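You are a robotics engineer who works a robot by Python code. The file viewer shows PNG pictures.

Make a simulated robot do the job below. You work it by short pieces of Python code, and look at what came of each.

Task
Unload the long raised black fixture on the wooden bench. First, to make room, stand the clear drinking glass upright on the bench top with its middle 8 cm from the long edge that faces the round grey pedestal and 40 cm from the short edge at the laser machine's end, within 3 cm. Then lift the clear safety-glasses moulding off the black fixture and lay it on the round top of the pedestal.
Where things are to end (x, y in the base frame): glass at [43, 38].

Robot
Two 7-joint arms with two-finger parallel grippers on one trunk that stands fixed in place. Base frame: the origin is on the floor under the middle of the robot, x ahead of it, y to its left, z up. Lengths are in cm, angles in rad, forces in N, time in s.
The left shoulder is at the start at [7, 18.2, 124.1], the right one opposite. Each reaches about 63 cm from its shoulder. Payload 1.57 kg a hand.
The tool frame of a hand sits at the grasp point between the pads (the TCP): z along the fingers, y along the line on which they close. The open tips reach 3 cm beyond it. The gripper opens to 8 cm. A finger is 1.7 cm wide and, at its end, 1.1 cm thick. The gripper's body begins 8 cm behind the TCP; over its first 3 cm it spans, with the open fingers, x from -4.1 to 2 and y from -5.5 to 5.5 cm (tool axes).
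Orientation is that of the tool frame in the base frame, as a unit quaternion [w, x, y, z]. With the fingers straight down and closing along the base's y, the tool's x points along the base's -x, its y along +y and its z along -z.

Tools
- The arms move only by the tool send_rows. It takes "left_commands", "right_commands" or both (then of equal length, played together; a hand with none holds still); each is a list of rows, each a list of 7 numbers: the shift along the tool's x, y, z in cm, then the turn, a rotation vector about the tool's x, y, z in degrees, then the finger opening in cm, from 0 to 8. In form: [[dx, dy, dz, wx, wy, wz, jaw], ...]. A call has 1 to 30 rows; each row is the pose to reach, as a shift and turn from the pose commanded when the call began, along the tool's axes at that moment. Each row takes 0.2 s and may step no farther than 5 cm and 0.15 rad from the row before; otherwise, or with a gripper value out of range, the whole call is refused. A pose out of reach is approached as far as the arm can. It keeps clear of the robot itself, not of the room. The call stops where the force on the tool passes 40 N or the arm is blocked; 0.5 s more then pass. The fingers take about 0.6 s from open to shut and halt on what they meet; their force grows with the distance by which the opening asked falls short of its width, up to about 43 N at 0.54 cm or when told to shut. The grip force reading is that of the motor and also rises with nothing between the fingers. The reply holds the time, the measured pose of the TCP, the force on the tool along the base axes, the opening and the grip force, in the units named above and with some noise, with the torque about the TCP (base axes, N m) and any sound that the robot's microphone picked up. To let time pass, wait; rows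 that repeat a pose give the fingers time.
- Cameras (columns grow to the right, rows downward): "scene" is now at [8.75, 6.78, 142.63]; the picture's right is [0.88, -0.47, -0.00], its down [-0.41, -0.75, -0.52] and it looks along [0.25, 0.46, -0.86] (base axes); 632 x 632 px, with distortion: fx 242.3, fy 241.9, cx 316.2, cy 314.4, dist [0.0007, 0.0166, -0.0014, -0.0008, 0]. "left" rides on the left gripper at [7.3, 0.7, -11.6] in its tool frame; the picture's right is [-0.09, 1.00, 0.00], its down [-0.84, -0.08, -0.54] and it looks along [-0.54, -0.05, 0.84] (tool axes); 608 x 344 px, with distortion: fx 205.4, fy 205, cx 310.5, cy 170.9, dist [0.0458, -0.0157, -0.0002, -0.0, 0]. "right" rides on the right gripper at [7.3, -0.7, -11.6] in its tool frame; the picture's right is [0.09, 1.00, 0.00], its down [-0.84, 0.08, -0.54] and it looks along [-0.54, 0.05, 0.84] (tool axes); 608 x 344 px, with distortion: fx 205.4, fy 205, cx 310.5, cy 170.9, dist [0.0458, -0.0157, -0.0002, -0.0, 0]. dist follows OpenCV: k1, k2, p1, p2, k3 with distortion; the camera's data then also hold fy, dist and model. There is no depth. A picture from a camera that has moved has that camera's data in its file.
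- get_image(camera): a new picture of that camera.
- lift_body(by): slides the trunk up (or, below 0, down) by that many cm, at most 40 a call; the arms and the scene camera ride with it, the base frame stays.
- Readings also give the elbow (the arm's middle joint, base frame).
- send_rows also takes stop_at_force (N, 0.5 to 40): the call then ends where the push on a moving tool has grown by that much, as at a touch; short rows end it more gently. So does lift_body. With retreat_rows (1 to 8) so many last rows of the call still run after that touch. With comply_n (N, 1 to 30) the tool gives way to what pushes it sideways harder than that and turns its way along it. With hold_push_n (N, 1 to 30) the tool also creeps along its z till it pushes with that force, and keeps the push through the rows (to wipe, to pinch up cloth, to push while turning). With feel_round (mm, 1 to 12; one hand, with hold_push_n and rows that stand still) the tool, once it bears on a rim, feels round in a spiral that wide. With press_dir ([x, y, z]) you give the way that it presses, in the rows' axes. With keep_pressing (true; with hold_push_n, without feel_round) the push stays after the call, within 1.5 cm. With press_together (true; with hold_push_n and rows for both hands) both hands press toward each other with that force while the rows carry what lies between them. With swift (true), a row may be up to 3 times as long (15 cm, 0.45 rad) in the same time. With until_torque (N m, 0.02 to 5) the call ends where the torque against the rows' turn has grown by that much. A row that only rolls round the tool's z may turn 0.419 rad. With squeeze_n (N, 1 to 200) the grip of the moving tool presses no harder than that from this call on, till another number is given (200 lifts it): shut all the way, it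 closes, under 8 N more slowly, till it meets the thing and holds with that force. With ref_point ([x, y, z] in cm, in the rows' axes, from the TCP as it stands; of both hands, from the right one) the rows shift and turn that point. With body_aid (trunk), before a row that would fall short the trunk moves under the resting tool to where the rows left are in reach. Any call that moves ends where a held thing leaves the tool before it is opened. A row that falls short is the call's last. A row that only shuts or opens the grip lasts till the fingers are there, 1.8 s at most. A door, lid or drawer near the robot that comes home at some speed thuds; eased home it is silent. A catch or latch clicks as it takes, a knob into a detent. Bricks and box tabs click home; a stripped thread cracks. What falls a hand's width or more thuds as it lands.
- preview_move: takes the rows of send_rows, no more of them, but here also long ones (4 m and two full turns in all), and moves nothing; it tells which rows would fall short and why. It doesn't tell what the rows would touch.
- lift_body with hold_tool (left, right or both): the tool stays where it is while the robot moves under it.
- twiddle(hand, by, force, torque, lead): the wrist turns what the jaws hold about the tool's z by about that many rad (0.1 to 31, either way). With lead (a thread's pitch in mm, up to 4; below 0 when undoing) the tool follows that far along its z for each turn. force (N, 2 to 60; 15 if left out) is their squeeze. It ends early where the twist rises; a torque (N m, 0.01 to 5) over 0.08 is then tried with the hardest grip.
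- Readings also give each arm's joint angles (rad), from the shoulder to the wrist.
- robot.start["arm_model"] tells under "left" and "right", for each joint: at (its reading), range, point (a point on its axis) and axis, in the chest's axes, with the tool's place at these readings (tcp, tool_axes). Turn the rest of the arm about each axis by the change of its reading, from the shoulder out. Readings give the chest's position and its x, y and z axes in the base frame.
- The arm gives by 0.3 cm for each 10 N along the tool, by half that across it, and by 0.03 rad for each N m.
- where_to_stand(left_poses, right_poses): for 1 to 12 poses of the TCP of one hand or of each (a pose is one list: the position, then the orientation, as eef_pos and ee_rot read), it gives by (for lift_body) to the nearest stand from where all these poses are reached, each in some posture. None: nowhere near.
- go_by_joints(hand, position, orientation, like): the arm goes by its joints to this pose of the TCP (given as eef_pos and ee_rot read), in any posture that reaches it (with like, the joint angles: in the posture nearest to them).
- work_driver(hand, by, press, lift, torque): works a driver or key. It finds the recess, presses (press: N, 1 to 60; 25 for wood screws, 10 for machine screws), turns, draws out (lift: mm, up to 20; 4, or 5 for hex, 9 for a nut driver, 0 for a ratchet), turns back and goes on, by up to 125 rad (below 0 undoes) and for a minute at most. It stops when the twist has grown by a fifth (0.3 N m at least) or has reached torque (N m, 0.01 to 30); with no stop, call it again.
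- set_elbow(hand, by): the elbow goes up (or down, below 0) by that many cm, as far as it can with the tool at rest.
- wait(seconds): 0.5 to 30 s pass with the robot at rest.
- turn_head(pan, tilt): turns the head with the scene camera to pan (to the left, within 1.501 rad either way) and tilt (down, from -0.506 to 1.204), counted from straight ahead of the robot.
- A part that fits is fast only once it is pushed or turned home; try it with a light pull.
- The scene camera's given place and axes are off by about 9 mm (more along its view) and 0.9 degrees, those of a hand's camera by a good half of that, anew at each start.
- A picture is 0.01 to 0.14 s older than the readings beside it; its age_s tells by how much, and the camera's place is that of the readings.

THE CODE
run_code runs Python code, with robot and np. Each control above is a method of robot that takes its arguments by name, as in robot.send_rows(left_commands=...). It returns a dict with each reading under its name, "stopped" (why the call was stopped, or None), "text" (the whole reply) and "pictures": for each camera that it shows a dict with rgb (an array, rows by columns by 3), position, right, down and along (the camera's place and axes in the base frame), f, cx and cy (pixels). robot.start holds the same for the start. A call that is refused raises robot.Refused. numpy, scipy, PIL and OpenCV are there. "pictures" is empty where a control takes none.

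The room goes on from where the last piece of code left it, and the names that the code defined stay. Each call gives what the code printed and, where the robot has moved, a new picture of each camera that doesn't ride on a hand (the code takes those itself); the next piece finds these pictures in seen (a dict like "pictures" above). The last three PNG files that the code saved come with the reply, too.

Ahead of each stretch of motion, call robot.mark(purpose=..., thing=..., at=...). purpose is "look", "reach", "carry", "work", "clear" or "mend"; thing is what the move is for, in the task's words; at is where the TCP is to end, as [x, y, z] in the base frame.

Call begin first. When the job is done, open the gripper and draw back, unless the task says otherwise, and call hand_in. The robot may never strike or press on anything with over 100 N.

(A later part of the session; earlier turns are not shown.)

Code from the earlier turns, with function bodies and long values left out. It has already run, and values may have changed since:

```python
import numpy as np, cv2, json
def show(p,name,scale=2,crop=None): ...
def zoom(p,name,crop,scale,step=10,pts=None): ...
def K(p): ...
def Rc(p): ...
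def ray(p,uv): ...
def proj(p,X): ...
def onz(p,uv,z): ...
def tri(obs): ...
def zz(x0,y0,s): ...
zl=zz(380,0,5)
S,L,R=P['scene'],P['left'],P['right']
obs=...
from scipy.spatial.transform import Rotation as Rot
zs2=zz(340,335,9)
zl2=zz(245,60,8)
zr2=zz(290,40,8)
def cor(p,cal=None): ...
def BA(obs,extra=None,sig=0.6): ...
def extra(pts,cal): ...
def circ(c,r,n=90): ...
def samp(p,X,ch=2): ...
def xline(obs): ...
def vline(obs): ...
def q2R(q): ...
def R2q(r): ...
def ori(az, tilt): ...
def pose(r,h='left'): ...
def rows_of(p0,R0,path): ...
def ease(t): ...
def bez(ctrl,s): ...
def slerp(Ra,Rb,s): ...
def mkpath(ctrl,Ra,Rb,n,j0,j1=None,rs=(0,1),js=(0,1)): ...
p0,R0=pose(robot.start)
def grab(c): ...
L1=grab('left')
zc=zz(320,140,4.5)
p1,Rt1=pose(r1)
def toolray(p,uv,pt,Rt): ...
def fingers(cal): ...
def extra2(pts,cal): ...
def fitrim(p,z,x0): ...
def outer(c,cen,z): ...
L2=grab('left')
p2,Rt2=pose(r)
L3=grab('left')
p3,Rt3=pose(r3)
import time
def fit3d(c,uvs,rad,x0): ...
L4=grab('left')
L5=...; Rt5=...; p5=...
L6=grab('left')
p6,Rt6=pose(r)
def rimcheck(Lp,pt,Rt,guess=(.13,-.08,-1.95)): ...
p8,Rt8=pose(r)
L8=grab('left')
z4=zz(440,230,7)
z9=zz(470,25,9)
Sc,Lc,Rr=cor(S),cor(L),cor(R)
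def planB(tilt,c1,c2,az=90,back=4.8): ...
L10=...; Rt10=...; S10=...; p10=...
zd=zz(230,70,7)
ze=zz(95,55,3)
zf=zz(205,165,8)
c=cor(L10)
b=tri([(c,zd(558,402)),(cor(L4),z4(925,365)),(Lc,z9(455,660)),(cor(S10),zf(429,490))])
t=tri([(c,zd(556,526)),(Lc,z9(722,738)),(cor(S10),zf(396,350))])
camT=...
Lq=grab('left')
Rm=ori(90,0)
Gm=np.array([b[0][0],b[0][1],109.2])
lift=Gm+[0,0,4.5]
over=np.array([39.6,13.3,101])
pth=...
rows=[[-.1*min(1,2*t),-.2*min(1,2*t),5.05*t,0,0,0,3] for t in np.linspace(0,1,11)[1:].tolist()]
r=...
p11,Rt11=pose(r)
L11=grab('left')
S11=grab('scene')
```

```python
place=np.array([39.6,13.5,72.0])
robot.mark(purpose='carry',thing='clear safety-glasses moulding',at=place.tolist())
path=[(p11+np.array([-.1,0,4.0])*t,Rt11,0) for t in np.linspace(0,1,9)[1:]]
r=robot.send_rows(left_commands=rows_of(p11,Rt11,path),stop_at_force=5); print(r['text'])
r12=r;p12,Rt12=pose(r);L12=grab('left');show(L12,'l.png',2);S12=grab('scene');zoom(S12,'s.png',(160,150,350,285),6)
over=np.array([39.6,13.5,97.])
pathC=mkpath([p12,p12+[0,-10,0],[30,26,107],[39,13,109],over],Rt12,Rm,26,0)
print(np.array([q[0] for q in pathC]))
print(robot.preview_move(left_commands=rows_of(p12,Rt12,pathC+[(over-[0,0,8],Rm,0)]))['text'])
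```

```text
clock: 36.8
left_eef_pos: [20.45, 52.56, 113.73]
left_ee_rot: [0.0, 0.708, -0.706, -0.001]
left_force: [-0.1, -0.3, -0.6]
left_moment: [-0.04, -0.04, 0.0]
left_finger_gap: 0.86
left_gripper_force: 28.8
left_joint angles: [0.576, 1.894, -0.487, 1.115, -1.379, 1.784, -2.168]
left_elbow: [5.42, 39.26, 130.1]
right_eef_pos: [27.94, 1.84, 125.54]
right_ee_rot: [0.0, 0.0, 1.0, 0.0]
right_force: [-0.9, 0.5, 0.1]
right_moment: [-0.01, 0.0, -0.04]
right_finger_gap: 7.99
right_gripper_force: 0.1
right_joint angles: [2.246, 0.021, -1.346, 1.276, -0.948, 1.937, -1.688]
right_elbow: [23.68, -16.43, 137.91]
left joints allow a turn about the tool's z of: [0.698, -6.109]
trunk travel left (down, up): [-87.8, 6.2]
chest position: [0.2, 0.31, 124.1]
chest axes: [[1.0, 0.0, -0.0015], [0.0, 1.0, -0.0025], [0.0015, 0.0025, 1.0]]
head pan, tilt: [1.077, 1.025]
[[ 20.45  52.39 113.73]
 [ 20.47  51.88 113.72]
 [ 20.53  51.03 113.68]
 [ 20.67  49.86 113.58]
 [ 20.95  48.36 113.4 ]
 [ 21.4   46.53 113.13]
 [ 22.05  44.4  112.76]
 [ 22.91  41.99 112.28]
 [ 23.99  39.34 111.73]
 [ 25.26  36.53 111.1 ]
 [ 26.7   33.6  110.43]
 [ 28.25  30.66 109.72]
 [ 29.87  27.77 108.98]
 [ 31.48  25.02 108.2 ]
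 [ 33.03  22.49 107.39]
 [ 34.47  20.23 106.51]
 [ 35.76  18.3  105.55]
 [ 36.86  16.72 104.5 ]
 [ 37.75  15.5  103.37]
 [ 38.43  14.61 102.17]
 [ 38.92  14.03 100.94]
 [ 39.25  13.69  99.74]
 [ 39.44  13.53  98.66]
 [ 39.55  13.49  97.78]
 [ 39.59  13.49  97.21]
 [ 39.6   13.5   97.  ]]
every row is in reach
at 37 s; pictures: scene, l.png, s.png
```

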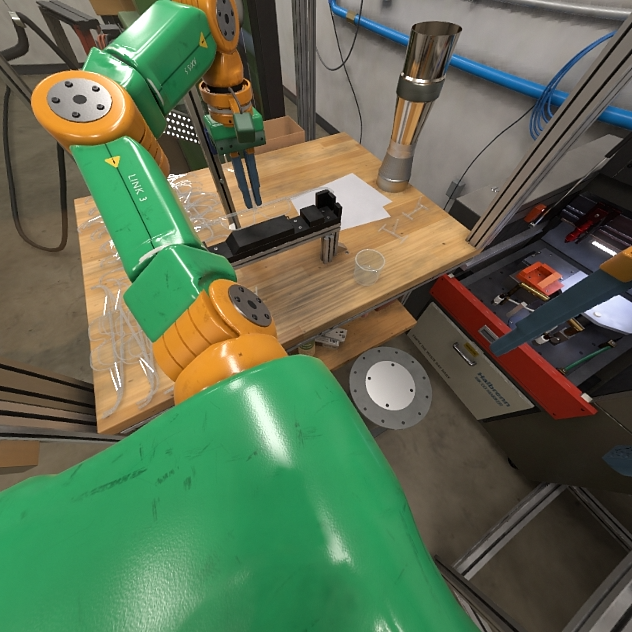

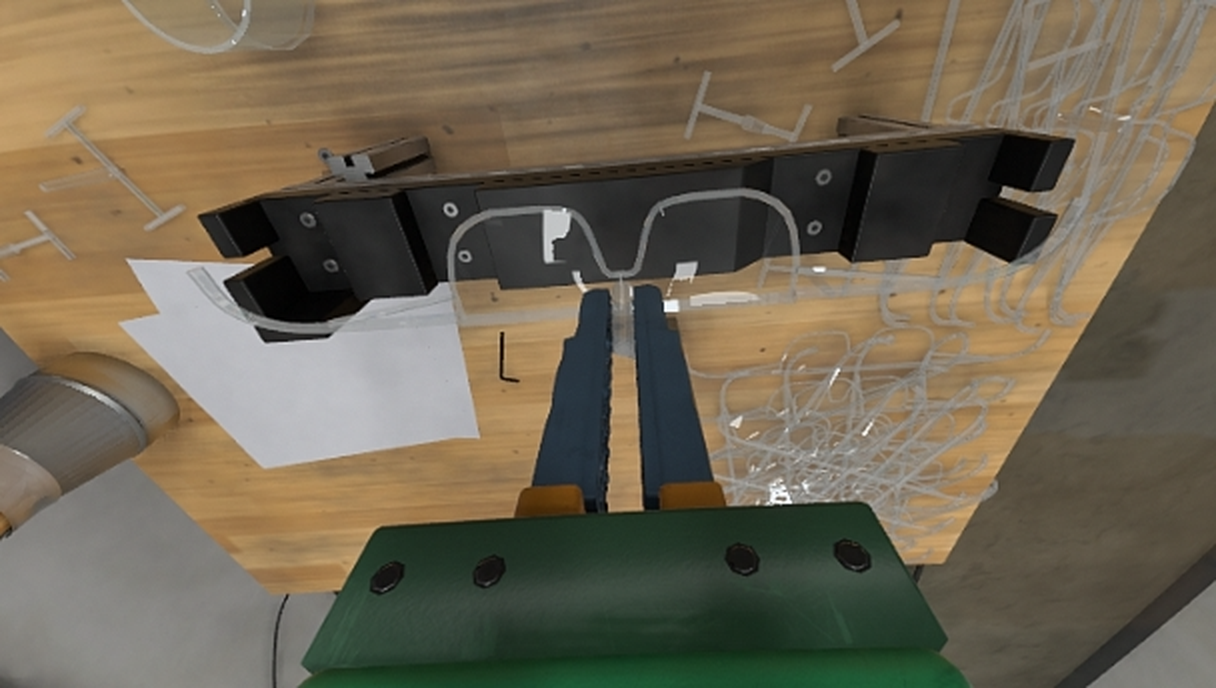

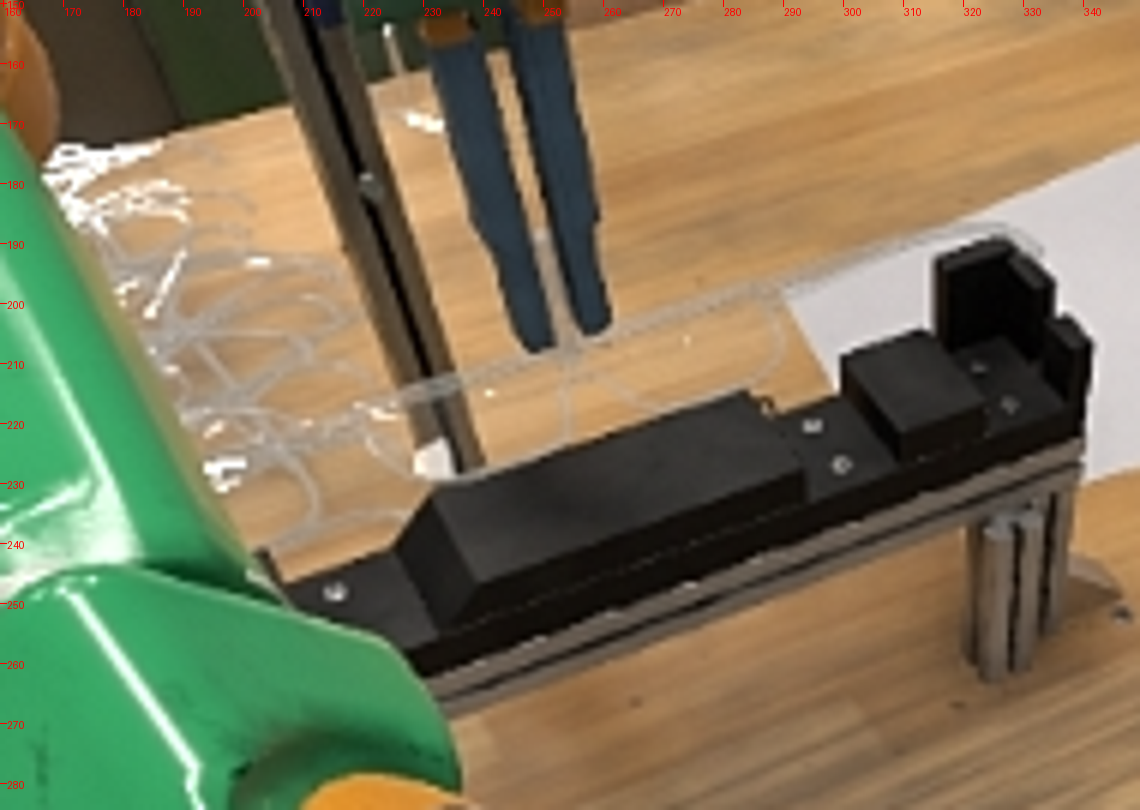

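```python
am=robot.start['arm_model']['left']
def fk(q):
    Rr_=Rot.identity();t=np.zeros(3);Ps=[];As=[]
    for i in range(7):
        p=Rr_.apply(am['point'][i])+t;a=Rr_.apply(am['axis'][i]);Ps.append(p);As.append(a)
        D=Rot.from_rotvec(a*(q[i]-am['at'][i]));Rr_=D*Rr_;t=D.apply(t-p)+p
    return Rr_.apply(am['tcp'])+t,Rr_*Rot.from_matrix(np.array(am['tool_axes']).T),np.array(Ps),np.array(As)
def sim(q,start,path,ch):
    q=np.array(q,float);out=[];prev=start
    for p,Rw,j in path:
        for s in (.25,.5,.75,1,1):
            x,Rx,Ps,As=fk(q);e=np.r_[(prev+(p-prev)*s-ch-x)/100,(Rw*Rx.inv()).as_rotvec()]
            J=np.vstack([np.cross(As,x-Ps).T/100,As.T]);q=q+J.T@np.linalg.solve(J@J.T+1e-6*np.eye(6),e)
        prev=p;out.append(np.r_[p,q,fk(q)[2][3]+ch])
    return np.array(out)
np.set_printoptions(linewidth=160)
ch=np.array(r12['chest position'])
print(sim(r12['left_joint angles'],p12,pathC,ch)[1::2])
pathD=mkpath([p12,p12+[0,-12,1],[24,37,106],[39,32,104],[39.6,14,106],over],Rt12,Rm,28,0)
print(sim(r12['left_joint angles'],p12,pathD,ch)[1::2])
print(robot.preview_move(left_commands=rows_of(p12,Rt12,pathD+[(over-[0,0,8],Rm,0)]))['text'])
```

```text
[[ 20.47  51.88 113.72   0.61   1.9   -0.53   1.16  -1.36   1.77  -2.14   5.16  39.35 130.21]
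 [ 20.67  49.86 113.58   0.69   1.96  -0.63   1.32  -1.31   1.74  -2.03   3.96  39.07 130.67]
 [ 21.4   46.53 113.13   0.75   2.    -0.68   1.55  -1.26   1.69  -1.86   2.93  38.74 131.11]
 [ 22.91  41.99 112.28   0.74   2.    -0.65   1.78  -1.24   1.64  -1.62   3.02  38.76 131.12]
 [ 25.26  36.53 111.1    0.64   1.87  -0.46   1.97  -1.27   1.66  -1.31   5.36  39.5  129.72]
 [ 28.25  30.66 109.72   0.67   1.25  -0.18   2.06  -1.56   2.14  -0.93  13.3   38.94 119.83]
 [ 31.48  25.02 108.2    0.89   0.94  -0.43   2.04  -1.7    2.22  -0.74  18.91  35.46 117.21]
 [ 34.47  20.23 106.51   0.98   0.72  -0.6    1.92  -1.86   2.21  -0.68  22.38  31.82 116.08]
 [ 36.86  16.72 104.5    1.01   0.57  -0.72   1.78  -1.98   2.14  -0.69  24.18  28.97 115.47]
 [ 38.43  14.61 102.17   1.01   0.49  -0.79   1.66  -2.07   2.05  -0.72  24.86  27.18 114.85]
 [ 39.25  13.69  99.74   0.98   0.45  -0.84   1.58  -2.13   1.97  -0.75  24.85  26.34 114.11]
 [ 39.55  13.49  97.78   0.95   0.44  -0.86   1.54  -2.17   1.9   -0.78  24.57  26.1  113.45]
 [ 39.6   13.5   97.     0.94   0.44  -0.87   1.52  -2.18   1.88  -0.79  24.42  26.07 113.18]]
[[ 20.46  51.7  113.78   0.62   1.91  -0.54   1.17  -1.36   1.77  -2.13   5.04  39.32 130.28]
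 [ 20.57  49.48 113.74   0.71   1.97  -0.64   1.35  -1.3    1.74  -2.01   3.67  38.97 130.82]
 [ 21.04  46.49 113.22   0.76   2.02  -0.7    1.56  -1.25   1.69  -1.86   2.59  38.63 131.23]
 [ 22.22  43.21 112.03   0.77   2.02  -0.71   1.74  -1.24   1.63  -1.69   2.56  38.64 131.18]
 [ 24.36  39.82 110.32   0.71   1.93  -0.64   1.87  -1.28   1.59  -1.49   4.13  39.23 130.23]
 [ 27.41  36.21 108.42   0.61   1.69  -0.45   1.93  -1.42   1.69  -1.26   7.71  40.13 126.7 ]
 [ 30.95  32.15 106.7    0.74   1.28  -0.42   1.92  -1.67   1.96  -1.08  13.4   38.98 120.2 ]
 [ 34.32  27.63 105.28   0.89   1.    -0.55   1.85  -1.82   2.05  -0.97  18.1   36.13 117.58]
 [ 36.95  22.97 104.03   0.97   0.79  -0.67   1.76  -1.94   2.06  -0.88  21.53  32.89 116.36]
 [ 38.57  18.81 102.67   1.01   0.63  -0.75   1.67  -2.02   2.03  -0.82  23.63  29.91 115.62]
 [ 39.33  15.77 101.01   1.01   0.52  -0.81   1.6   -2.08   1.99  -0.79  24.59  27.76 114.91]
 [ 39.56  14.13  99.18   0.98   0.46  -0.85   1.56  -2.13   1.93  -0.77  24.75  26.61 114.15]
 [ 39.6   13.57  97.63   0.96   0.45  -0.88   1.53  -2.16   1.89  -0.78  24.58  26.22 113.54]
 [ 39.6   13.5   97.     0.94   0.44  -0.89   1.52  -2.17   1.87  -0.78  24.46  26.16 113.31]]
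every row is in reach
at 37 s; pictures: scene
```

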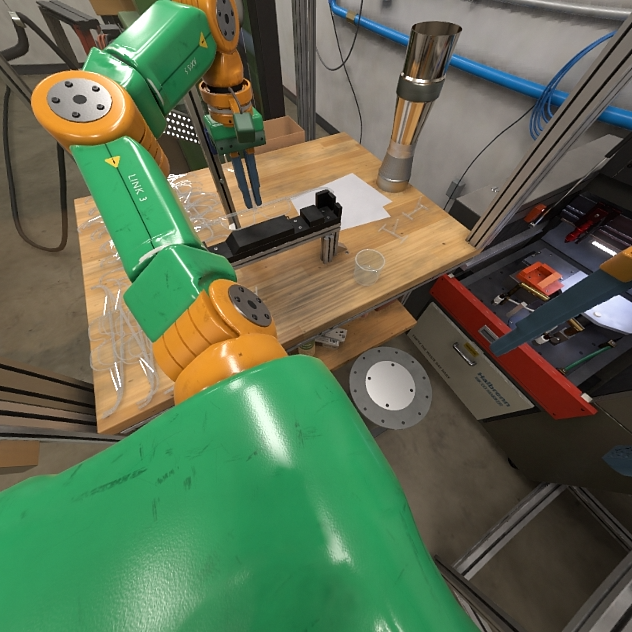

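```python
over=np.array([39.6,13.5,85.5])
pathD=mkpath([p12,p12+[0,-12,1],[24,37,108],[39,32,103],[39.6,13.5,101],over],Rt12,Rm,30,0)
sm=sim(r12['left_joint angles'],p12,pathD,ch);print(sm[1::2])
pv=robot.preview_move(left_commands=rows_of(p12,Rt12,pathD))['text'];print(pv)
if 'every row' in pv and sm[sm[:,1]>31.5,2].min()>104.5:
    r=robot.send_rows(left_commands=rows_of(p12,Rt12,pathD)); print(r['text'])
    r13=r;p13,Rt13=pose(r);L13=grab('left');show(L13,'l.png',2);S13=grab('scene');R13=grab('right');show(R13,'r.png',2)
```

```text
[[ 20.46  51.81 113.78   0.61   1.9   -0.53   1.16  -1.36   1.78  -2.14   5.12  39.33 130.25]
 [ 20.54  49.83 113.8    0.7    1.96  -0.63   1.33  -1.31   1.74  -2.03   3.86  39.02 130.76]
 [ 20.9   47.12 113.52   0.75   2.01  -0.69   1.52  -1.26   1.7   -1.9    2.77  38.68 131.2 ]
 [ 21.82  44.1  112.7    0.77   2.03  -0.7    1.69  -1.24   1.65  -1.74   2.46  38.58 131.3 ]
 [ 23.54  40.96 111.28   0.74   1.97  -0.65   1.83  -1.25   1.61  -1.56   3.42  38.95 130.77]
 [ 26.1   37.67 109.36   0.64   1.82  -0.53   1.92  -1.34   1.63  -1.36   6.01  39.78 128.74]
 [ 29.27  34.05 107.09   0.62   1.46  -0.37   1.94  -1.57   1.84  -1.15  10.65  39.94 122.67]
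 [ 32.58  29.99 104.61   0.76   1.15  -0.49   1.9   -1.77   1.96  -1.03  15.36  37.81 118.32]
 [ 35.48  25.6  101.94   0.84   0.92  -0.62   1.82  -1.93   1.97  -0.95  18.89  34.89 115.92]
 [ 37.6   21.3   99.     0.86   0.73  -0.73   1.71  -2.06   1.92  -0.9   21.25  31.79 114.19]
 [ 38.85  17.67  95.75   0.86   0.58  -0.82   1.59  -2.17   1.83  -0.87  22.5   28.99 112.76]
 [ 39.4   15.17  92.28   0.83   0.48  -0.89   1.46  -2.25   1.73  -0.87  22.88  26.81 111.52]
 [ 39.57  13.9   88.97   0.79   0.4   -0.93   1.34  -2.31   1.62  -0.89  22.8   25.3  110.53]
 [ 39.6   13.53  86.47   0.77   0.36  -0.96   1.23  -2.34   1.53  -0.92  22.63  24.38 109.9 ]
 [ 39.6   13.5   85.5    0.76   0.35  -0.97   1.19  -2.35   1.49  -0.94  22.56  24.04 109.69]]
every row is in reach
clock: 43.3
left_eef_pos: [39.65, 13.16, 85.29]
left_ee_rot: [0.0, 0.708, -0.707, 0.0]
left_force: [0.2, 0.0, -0.8]
left_moment: [-0.03, 0.0, 0.02]
left_finger_gap: 0.86
left_gripper_force: 29.0
left_joint angles: [0.878, 0.4, -1.213, 1.187, -2.178, 1.381, -0.84]
left_elbow: [23.33, 24.98, 111.38]
right_eef_pos: [27.94, 1.81, 125.52]
right_ee_rot: [0.0, 0.0, 1.0, 0.0]
right_force: [0.4, 0.5, -0.2]
right_moment: [-0.01, 0.01, -0.02]
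right_finger_gap: 7.99
right_gripper_force: 0.1
right_joint angles: [2.246, 0.017, -1.346, 1.285, -0.946, 1.932, -1.677]
right_elbow: [23.76, -16.42, 138.04]
left joints allow a turn about the tool's z of: [2.269, -4.189]
trunk travel left (down, up): [-87.8, 6.2]
chest position: [0.19, 0.07, 124.08]
chest axes: [[1.0, 0.0, -0.0027], [0.0, 1.0, -0.0008], [0.0027, 0.0008, 1.0]]
head pan, tilt: [1.077, 1.025]
at 43 s; pictures: scene, l.png, r.png
```

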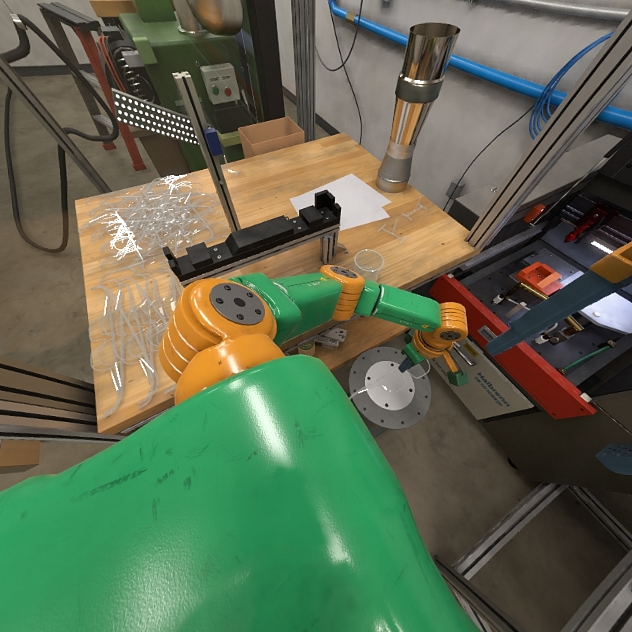

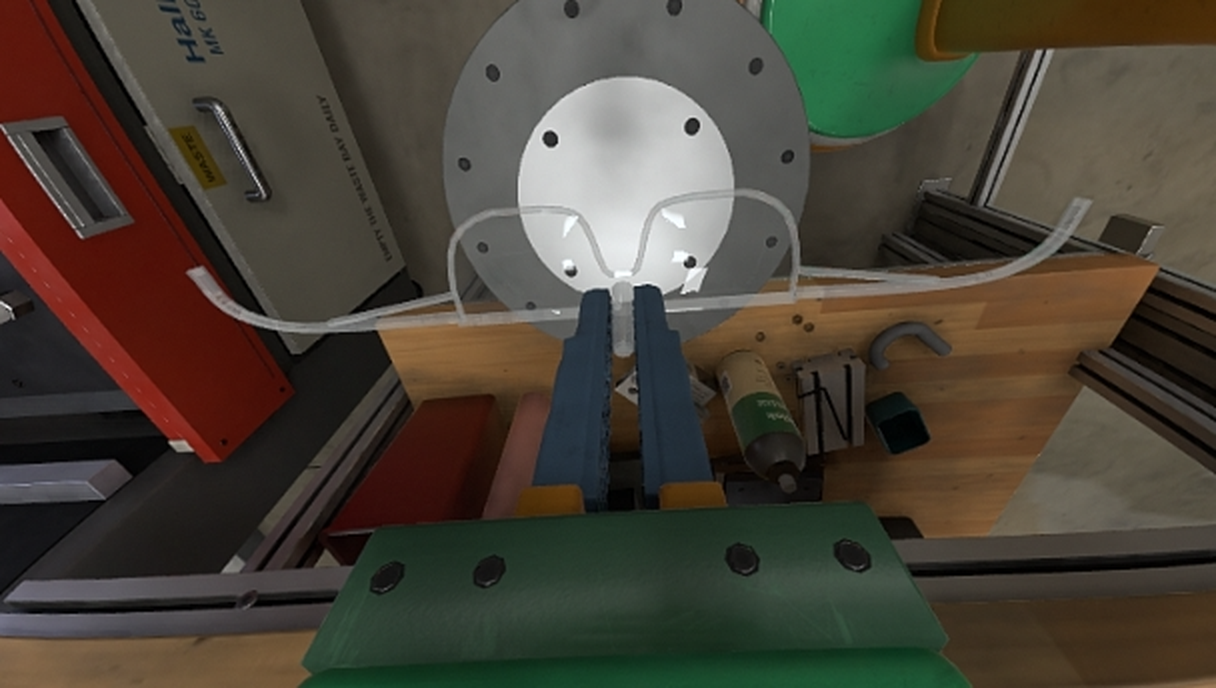

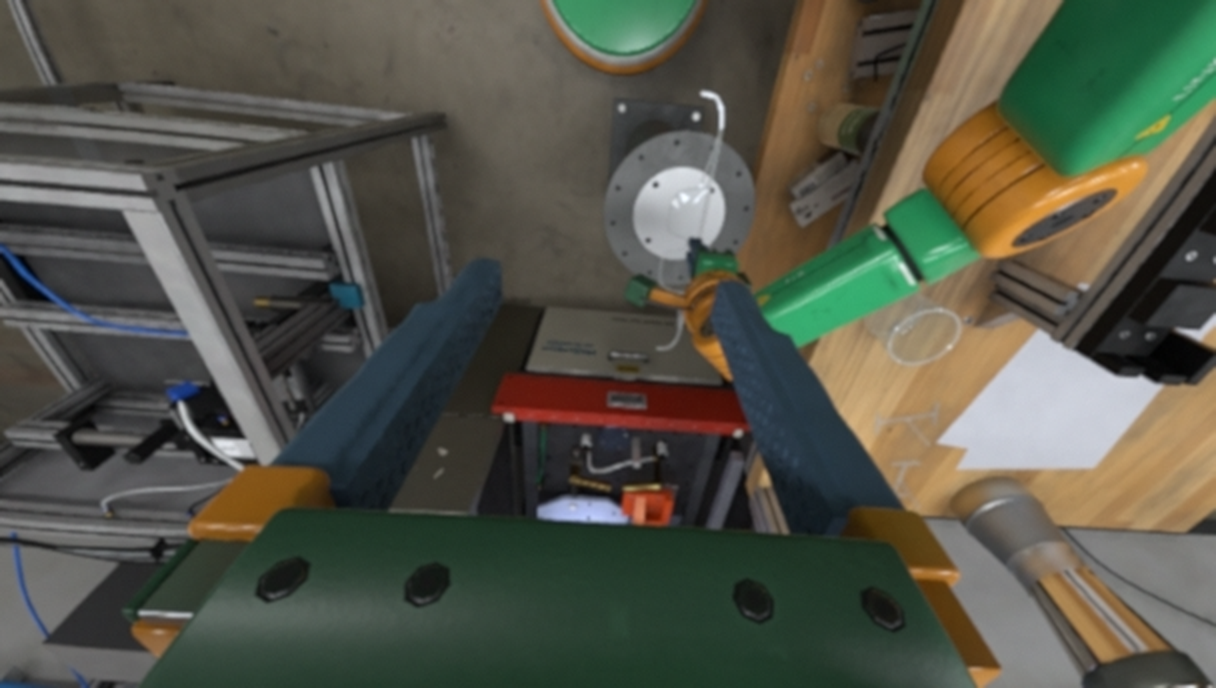

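```python
c=cor(L13); h=lambda u,v:(u/2-.25,v/2-.25)
PP=[]
for k,uv in dict(p1=h(692,126),p2=h(690,262),p3=h(571,270),p4=h(550,138)).items():
    X,e=tri([(c,uv)]+[(cor(p),u) for p,u in obs[k]]);PP.append(X);print(k,X,e)
print(np.mean(PP,0))
print('ring',tri([(c,h(530,306)),(Sc,zs2(347,145)),(Lc,zl2(613,672)),(Rr,zr2(620,648))]),tri([(c,h(674,6)),(Sc,zs2(566,789)),(Lc,zl2(137,564)),(Rr,zr2(149,432))]))
print('elbow cap',tri([(cor(R13),h(1064,217)),(cor(S13),(344,272))]))
print(robot.preview_move(left_commands=[[0,0,d,0,0,0,0] for d in (2,3,4,5,6,7)])['text'])
zoom(S13,'s.png',(260,230,480,440),4.5)
```

```text
p1 [34.92  8.27 67.91] [0.2, 0.11, 0.02, 0.1]
p2 [34.98 17.32 68.1 ] [0.2, 0.09, 0.07, 0.17]
p3 [44.01 17.2  68.16] [0.15, 0.06, 0.07, 0.13]
p4 [44.02  8.19 67.91] [0.18, 0.11, 0.04, 0.07]
[39.48 12.74 68.02]
ring (array([47.39, 24.54, 59.75]), [2.8, 0.84, 1.3, 2.02]) (array([36.01,  2.29, 67.68]), [0.23, 0.12, 0.04, 0.11])
elbow cap (array([ 25.55,  25.5 , 114.36]), [0.08, 0.08])
every row is in reach
at 43 s; pictures: scene, s.png
```

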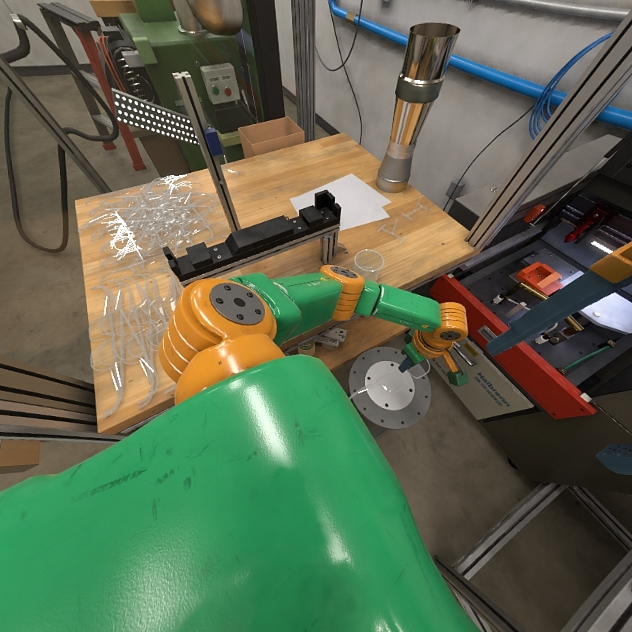

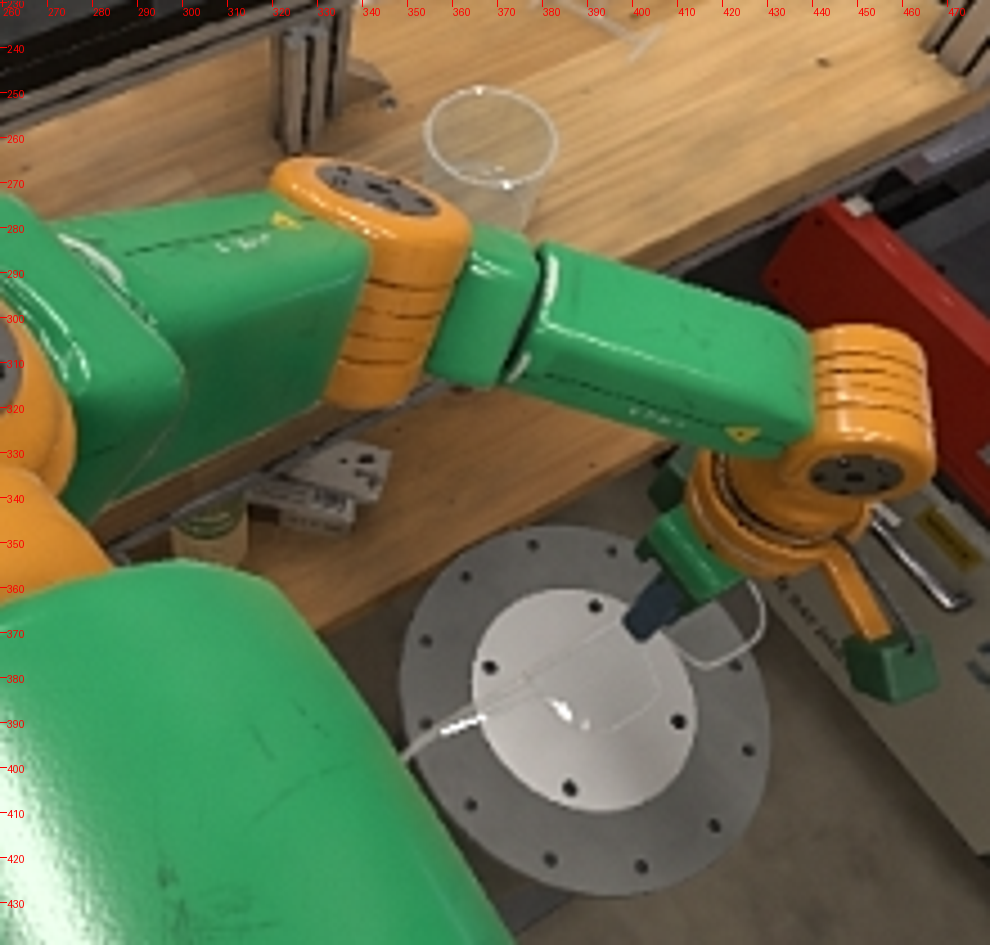

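```python
robot.mark(purpose='carry',thing='clear safety-glasses moulding',at=[39.5,13.5,72.4])
r=robot.lift_body(by=-10); print(r['stopped'],r['left_eef_pos'],r['left_force'],r['left_elbow'],r['left_finger_gap'])
if not r['stopped']:
    pa,Ra=pose(r); d=np.array([39.5,13.5,71.4])-pa
    path=[(pa+np.array([d[0]*min(1,2.5*t),d[1]*min(1,2.5*t),d[2]*t]),Ra,0) for t in np.r_[.1,.22,.34,.45,np.linspace(.53,1,13)]]
    r=robot.send_rows(left_commands=rows_of(pa,Ra,path),stop_at_force=2.5)
print(r['text'])
r14=r;p14,Rt14=pose(r);L14=grab('left');show(L14,'l.png',2);S14=grab('scene');zoom(S14,'s.png',(290,270,490,450),5)
```

```text
None [39.76, 13.19, 75.24] [0.2, -0.4, -1.6] [23.65, 24.91, 101.17] 0.86
clock: 47.8
left_eef_pos: [39.48, 13.54, 72.63]
left_ee_rot: [0.001, 0.708, -0.706, 0.0]
left_force: [0.1, -0.3, 0.2]
left_moment: [0.02, 0.02, -0.03]
left_finger_gap: 0.86
left_gripper_force: 29.6
left_joint angles: [0.838, 0.36, -1.222, 1.066, -2.199, 1.293, -0.894]
left_elbow: [23.18, 23.89, 100.34]
right_eef_pos: [27.73, 1.95, 115.56]
right_ee_rot: [0.0, 0.0, 1.0, 0.0]
right_force: [0.4, -0.1, 0.4]
right_moment: [0.02, -0.02, 0.01]
right_finger_gap: 7.99
right_gripper_force: 0.0
right_joint angles: [2.25, 0.014, -1.347, 1.279, -0.944, 1.932, -1.681]
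right_elbow: [23.61, -16.36, 128.12]
left joints allow a turn about the tool's z of: [2.094, -4.189]
trunk travel left (down, up): [-77.8, 16.2]
chest position: [0.29, 0.1, 114.1]
chest axes: [[1.0, 0.0, -0.0025], [0.0, 1.0, -0.0008], [0.0025, 0.0008, 1.0]]
head pan, tilt: [1.077, 1.025]
stopped in row 11 (left hand): the force on the tool changed by as much as was asked; the commanded pose now lies on the row's line, as far along as the tool got
at 48 s; pictures: scene, l.png, s.png
```

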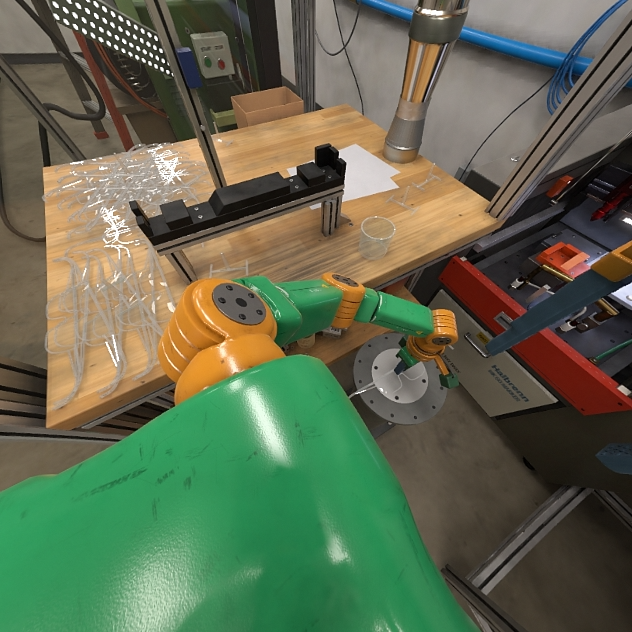

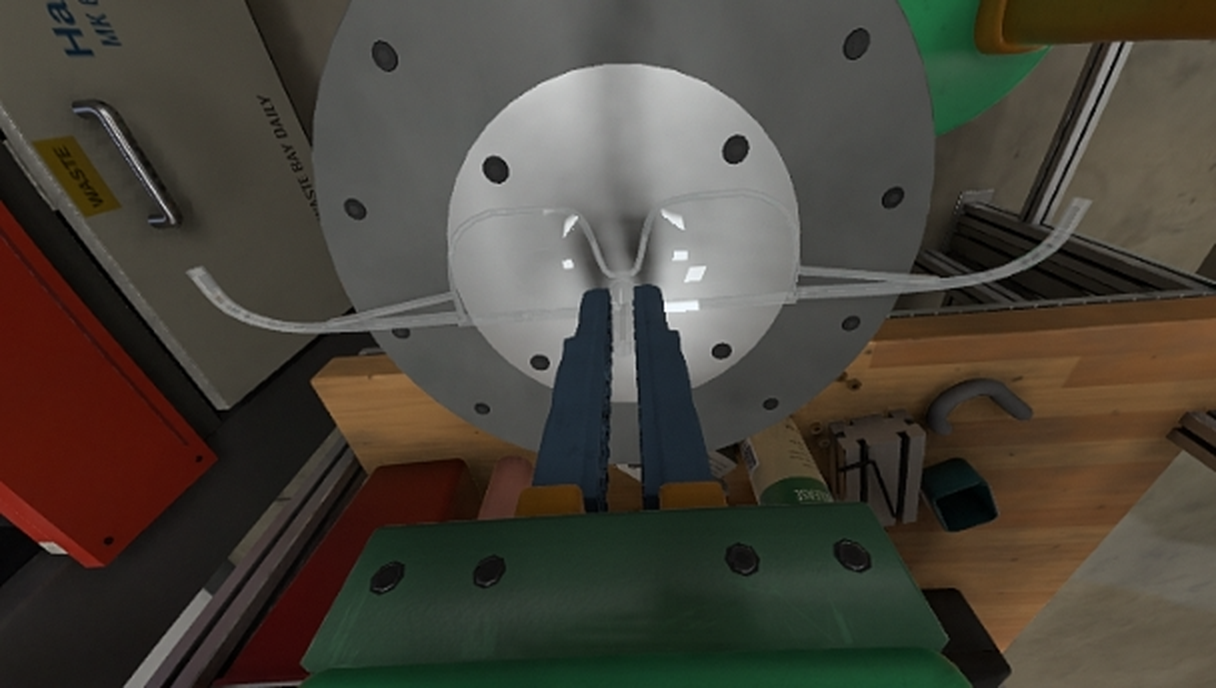

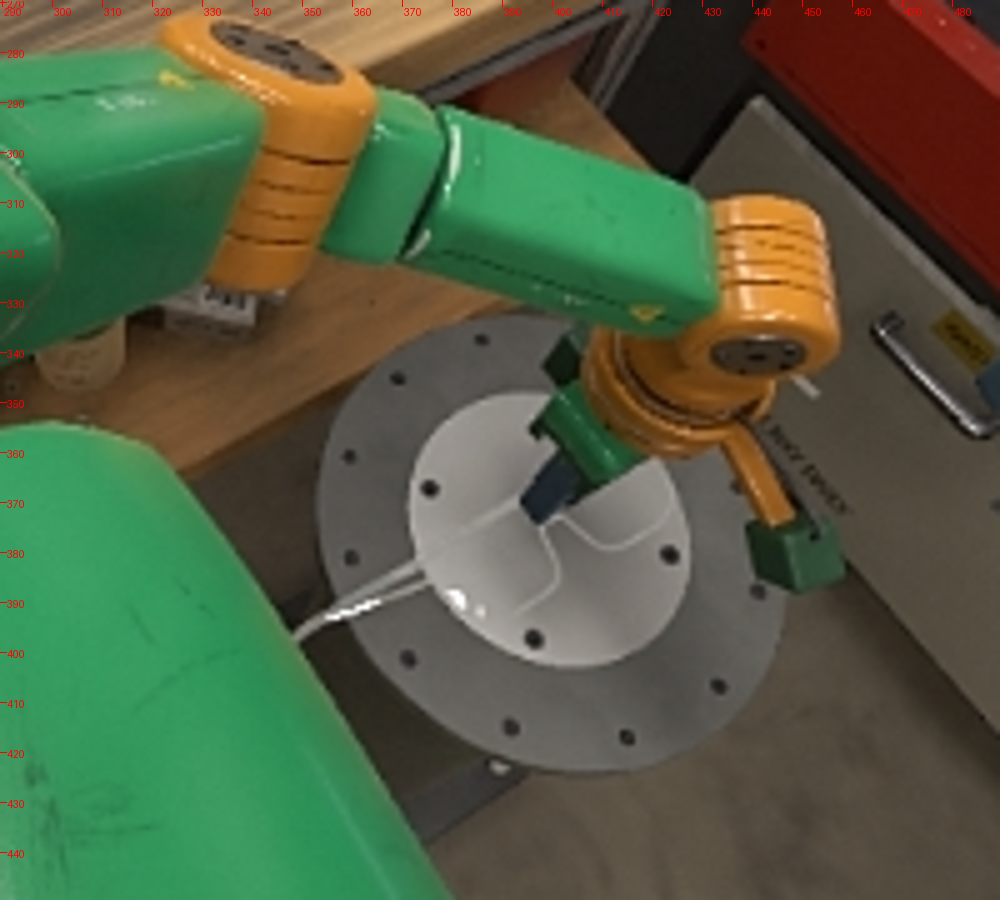

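```python
top=p14+[0,0,17]
path=[(p14,Rt14,3)]+mkpath([p14,top],Rt14,Rt14,11,3,8,js=(0,.5))
pv=robot.preview_move(left_commands=rows_of(p14,Rt14,path))['text'];print(pv)
if 'every row' in pv:
    robot.mark(purpose='clear',thing='clear safety-glasses moulding',at=top.tolist())
    r=robot.send_rows(left_commands=rows_of(p14,Rt14,path)); print(r['text'])
time.sleep(1)
L15=grab('left');show(L15,'l.png',2);S15=grab('scene');zoom(S15,'s.png',(110,120,510,450),3);R15=grab('right');show(R15,'r.png',2)
for p in (S15,R15): print('glass',fitrim(cor(p),96.55,[43.1,38.1,3.62]))
```

```text
every row is in reach
clock: 50.9
left_eef_pos: [39.33, 13.55, 89.73]
left_ee_rot: [0.002, 0.708, -0.707, 0.0]
left_force: [0.3, 0.2, 0.1]
left_moment: [0.0, 0.04, 0.01]
left_finger_gap: 7.99
left_gripper_force: 0.1
left_joint angles: [1.161, 0.559, -1.121, 1.597, -1.918, 1.787, -0.648]
left_elbow: [25.56, 27.96, 107.25]
right_eef_pos: [27.74, 1.97, 115.56]
right_ee_rot: [0.0, 0.0, 1.0, 0.0]
right_force: [-0.4, -0.5, -0.3]
right_moment: [-0.02, 0.02, 0.01]
right_finger_gap: 7.99
right_gripper_force: 0.0
right_joint angles: [2.248, 0.016, -1.349, 1.285, -0.944, 1.929, -1.677]
right_elbow: [23.62, -16.34, 128.22]
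left joints allow a turn about the tool's z of: [2.269, -3.665]
trunk travel left (down, up): [-77.8, 16.2]
chest position: [0.33, 0.08, 114.17]
chest axes: [[1.0, 0.0, -0.0026], [0.0, 1.0, -0.001], [0.0026, 0.001, 1.0]]
head pan, tilt: [1.077, 1.025]
glass [43.79 38.23  3.17]
glass [46.78 33.78 -0.  ]
at 51 s; pictures: scene, l.png, s.png, r.png
```

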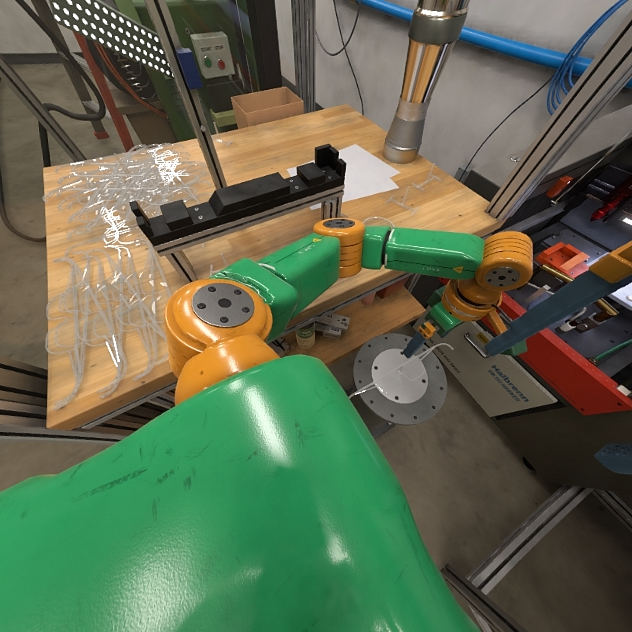

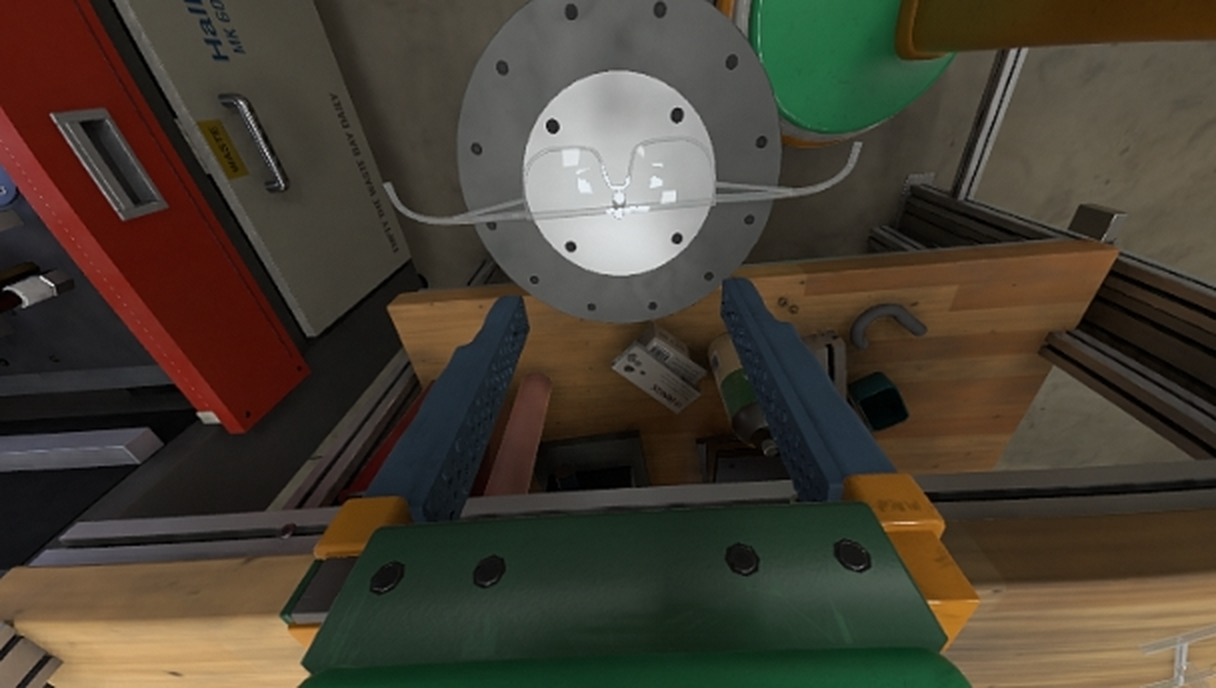

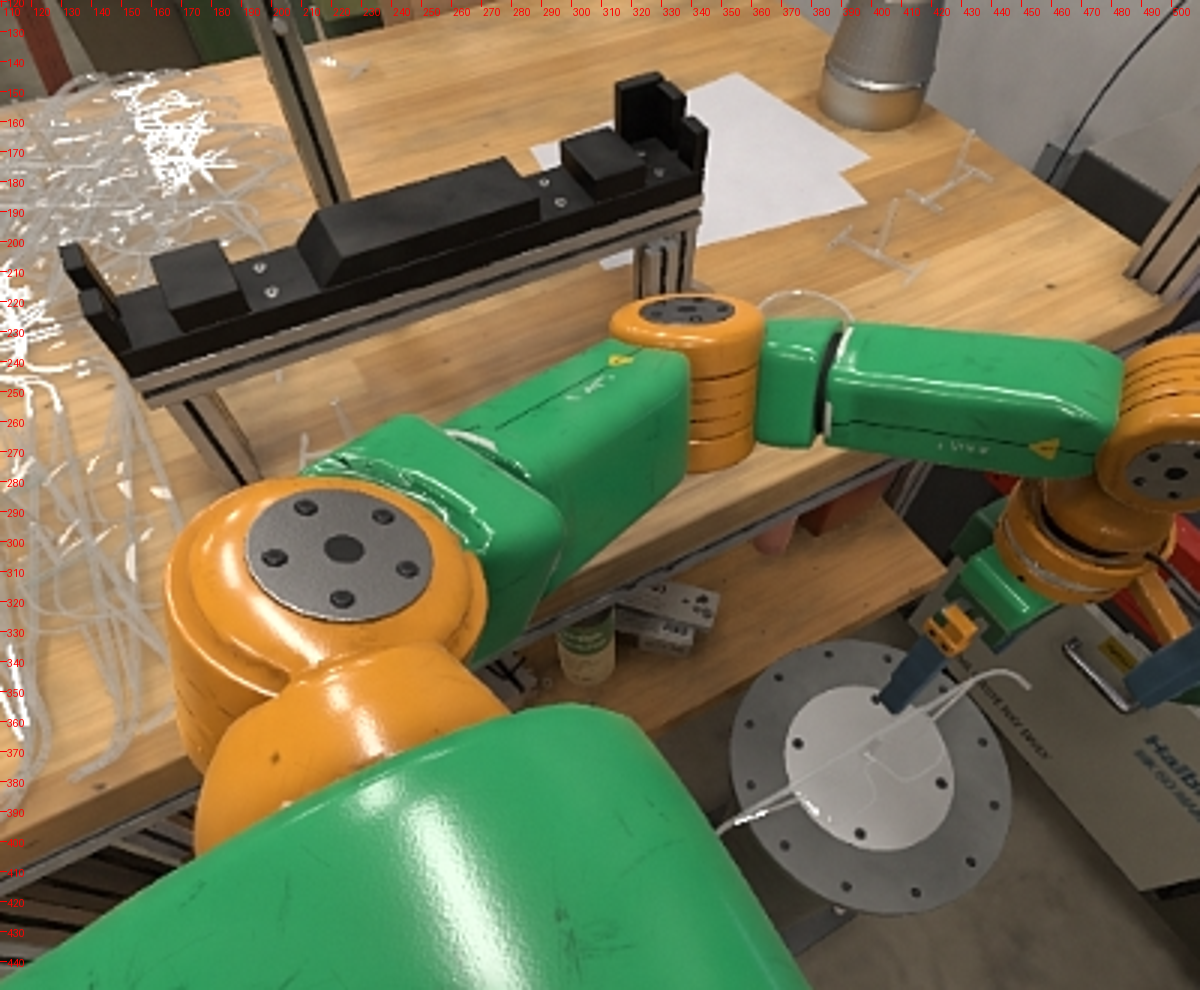

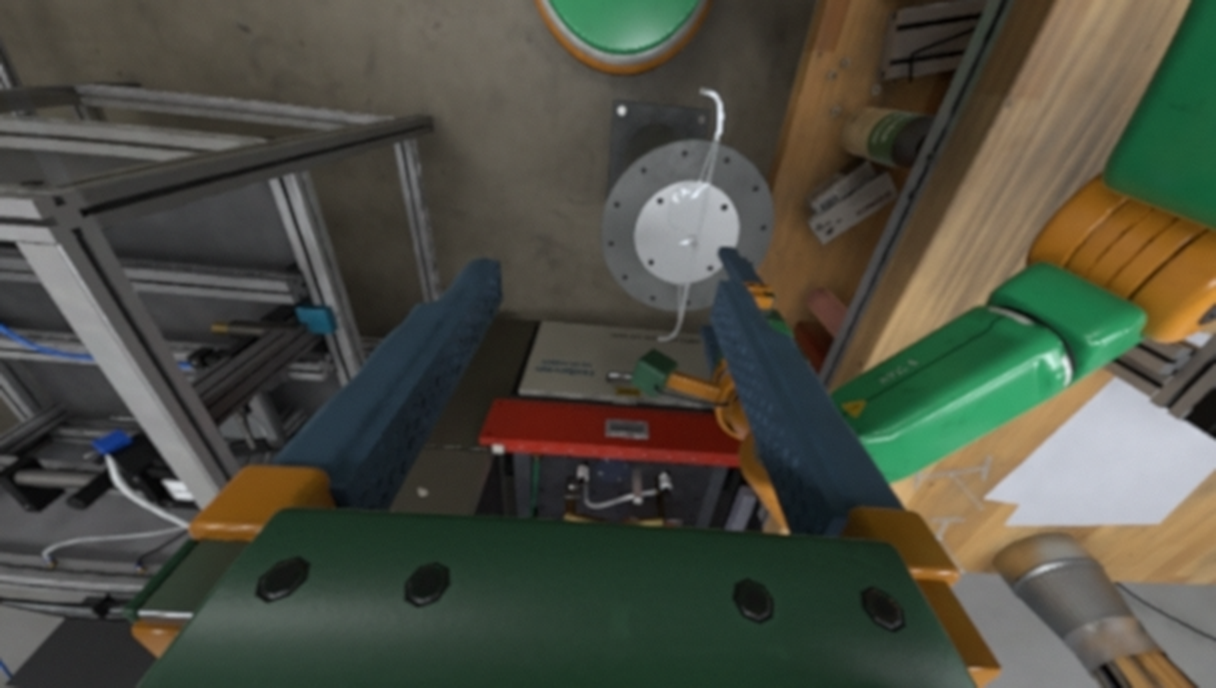

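```python
g=fitrim(cor(S14),96.55,[43.1,38.1,3.62]);print(g,'from long edge',g[1]-30.6,'from short edge',83.6-g[0])
zoom(S14,'a.png',(345,200,410,265),9,pts=proj(cor(S14),circ([g[0],g[1],96.55],g[2],20)))
zoom(S15,'b.png',(345,200,410,265),9,pts=proj(cor(S15),circ([g[0],g[1],96.55],g[2],20)))
```

```text
[43.23 38.04  3.61] from long edge 7.4373111155415685 from short edge 40.37223583655866
at 51 s; pictures: a.png, b.png
```

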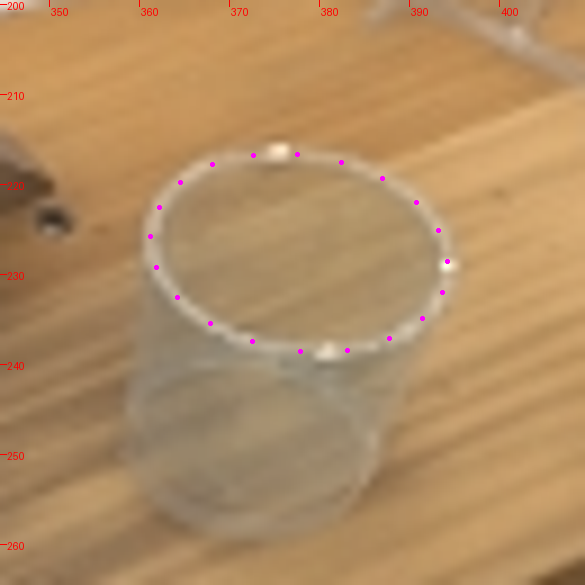

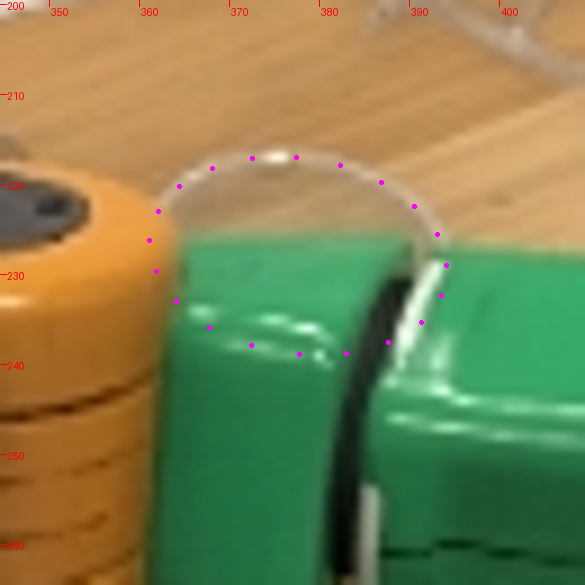

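Request:
hand_in()

```text
Handed in.
```

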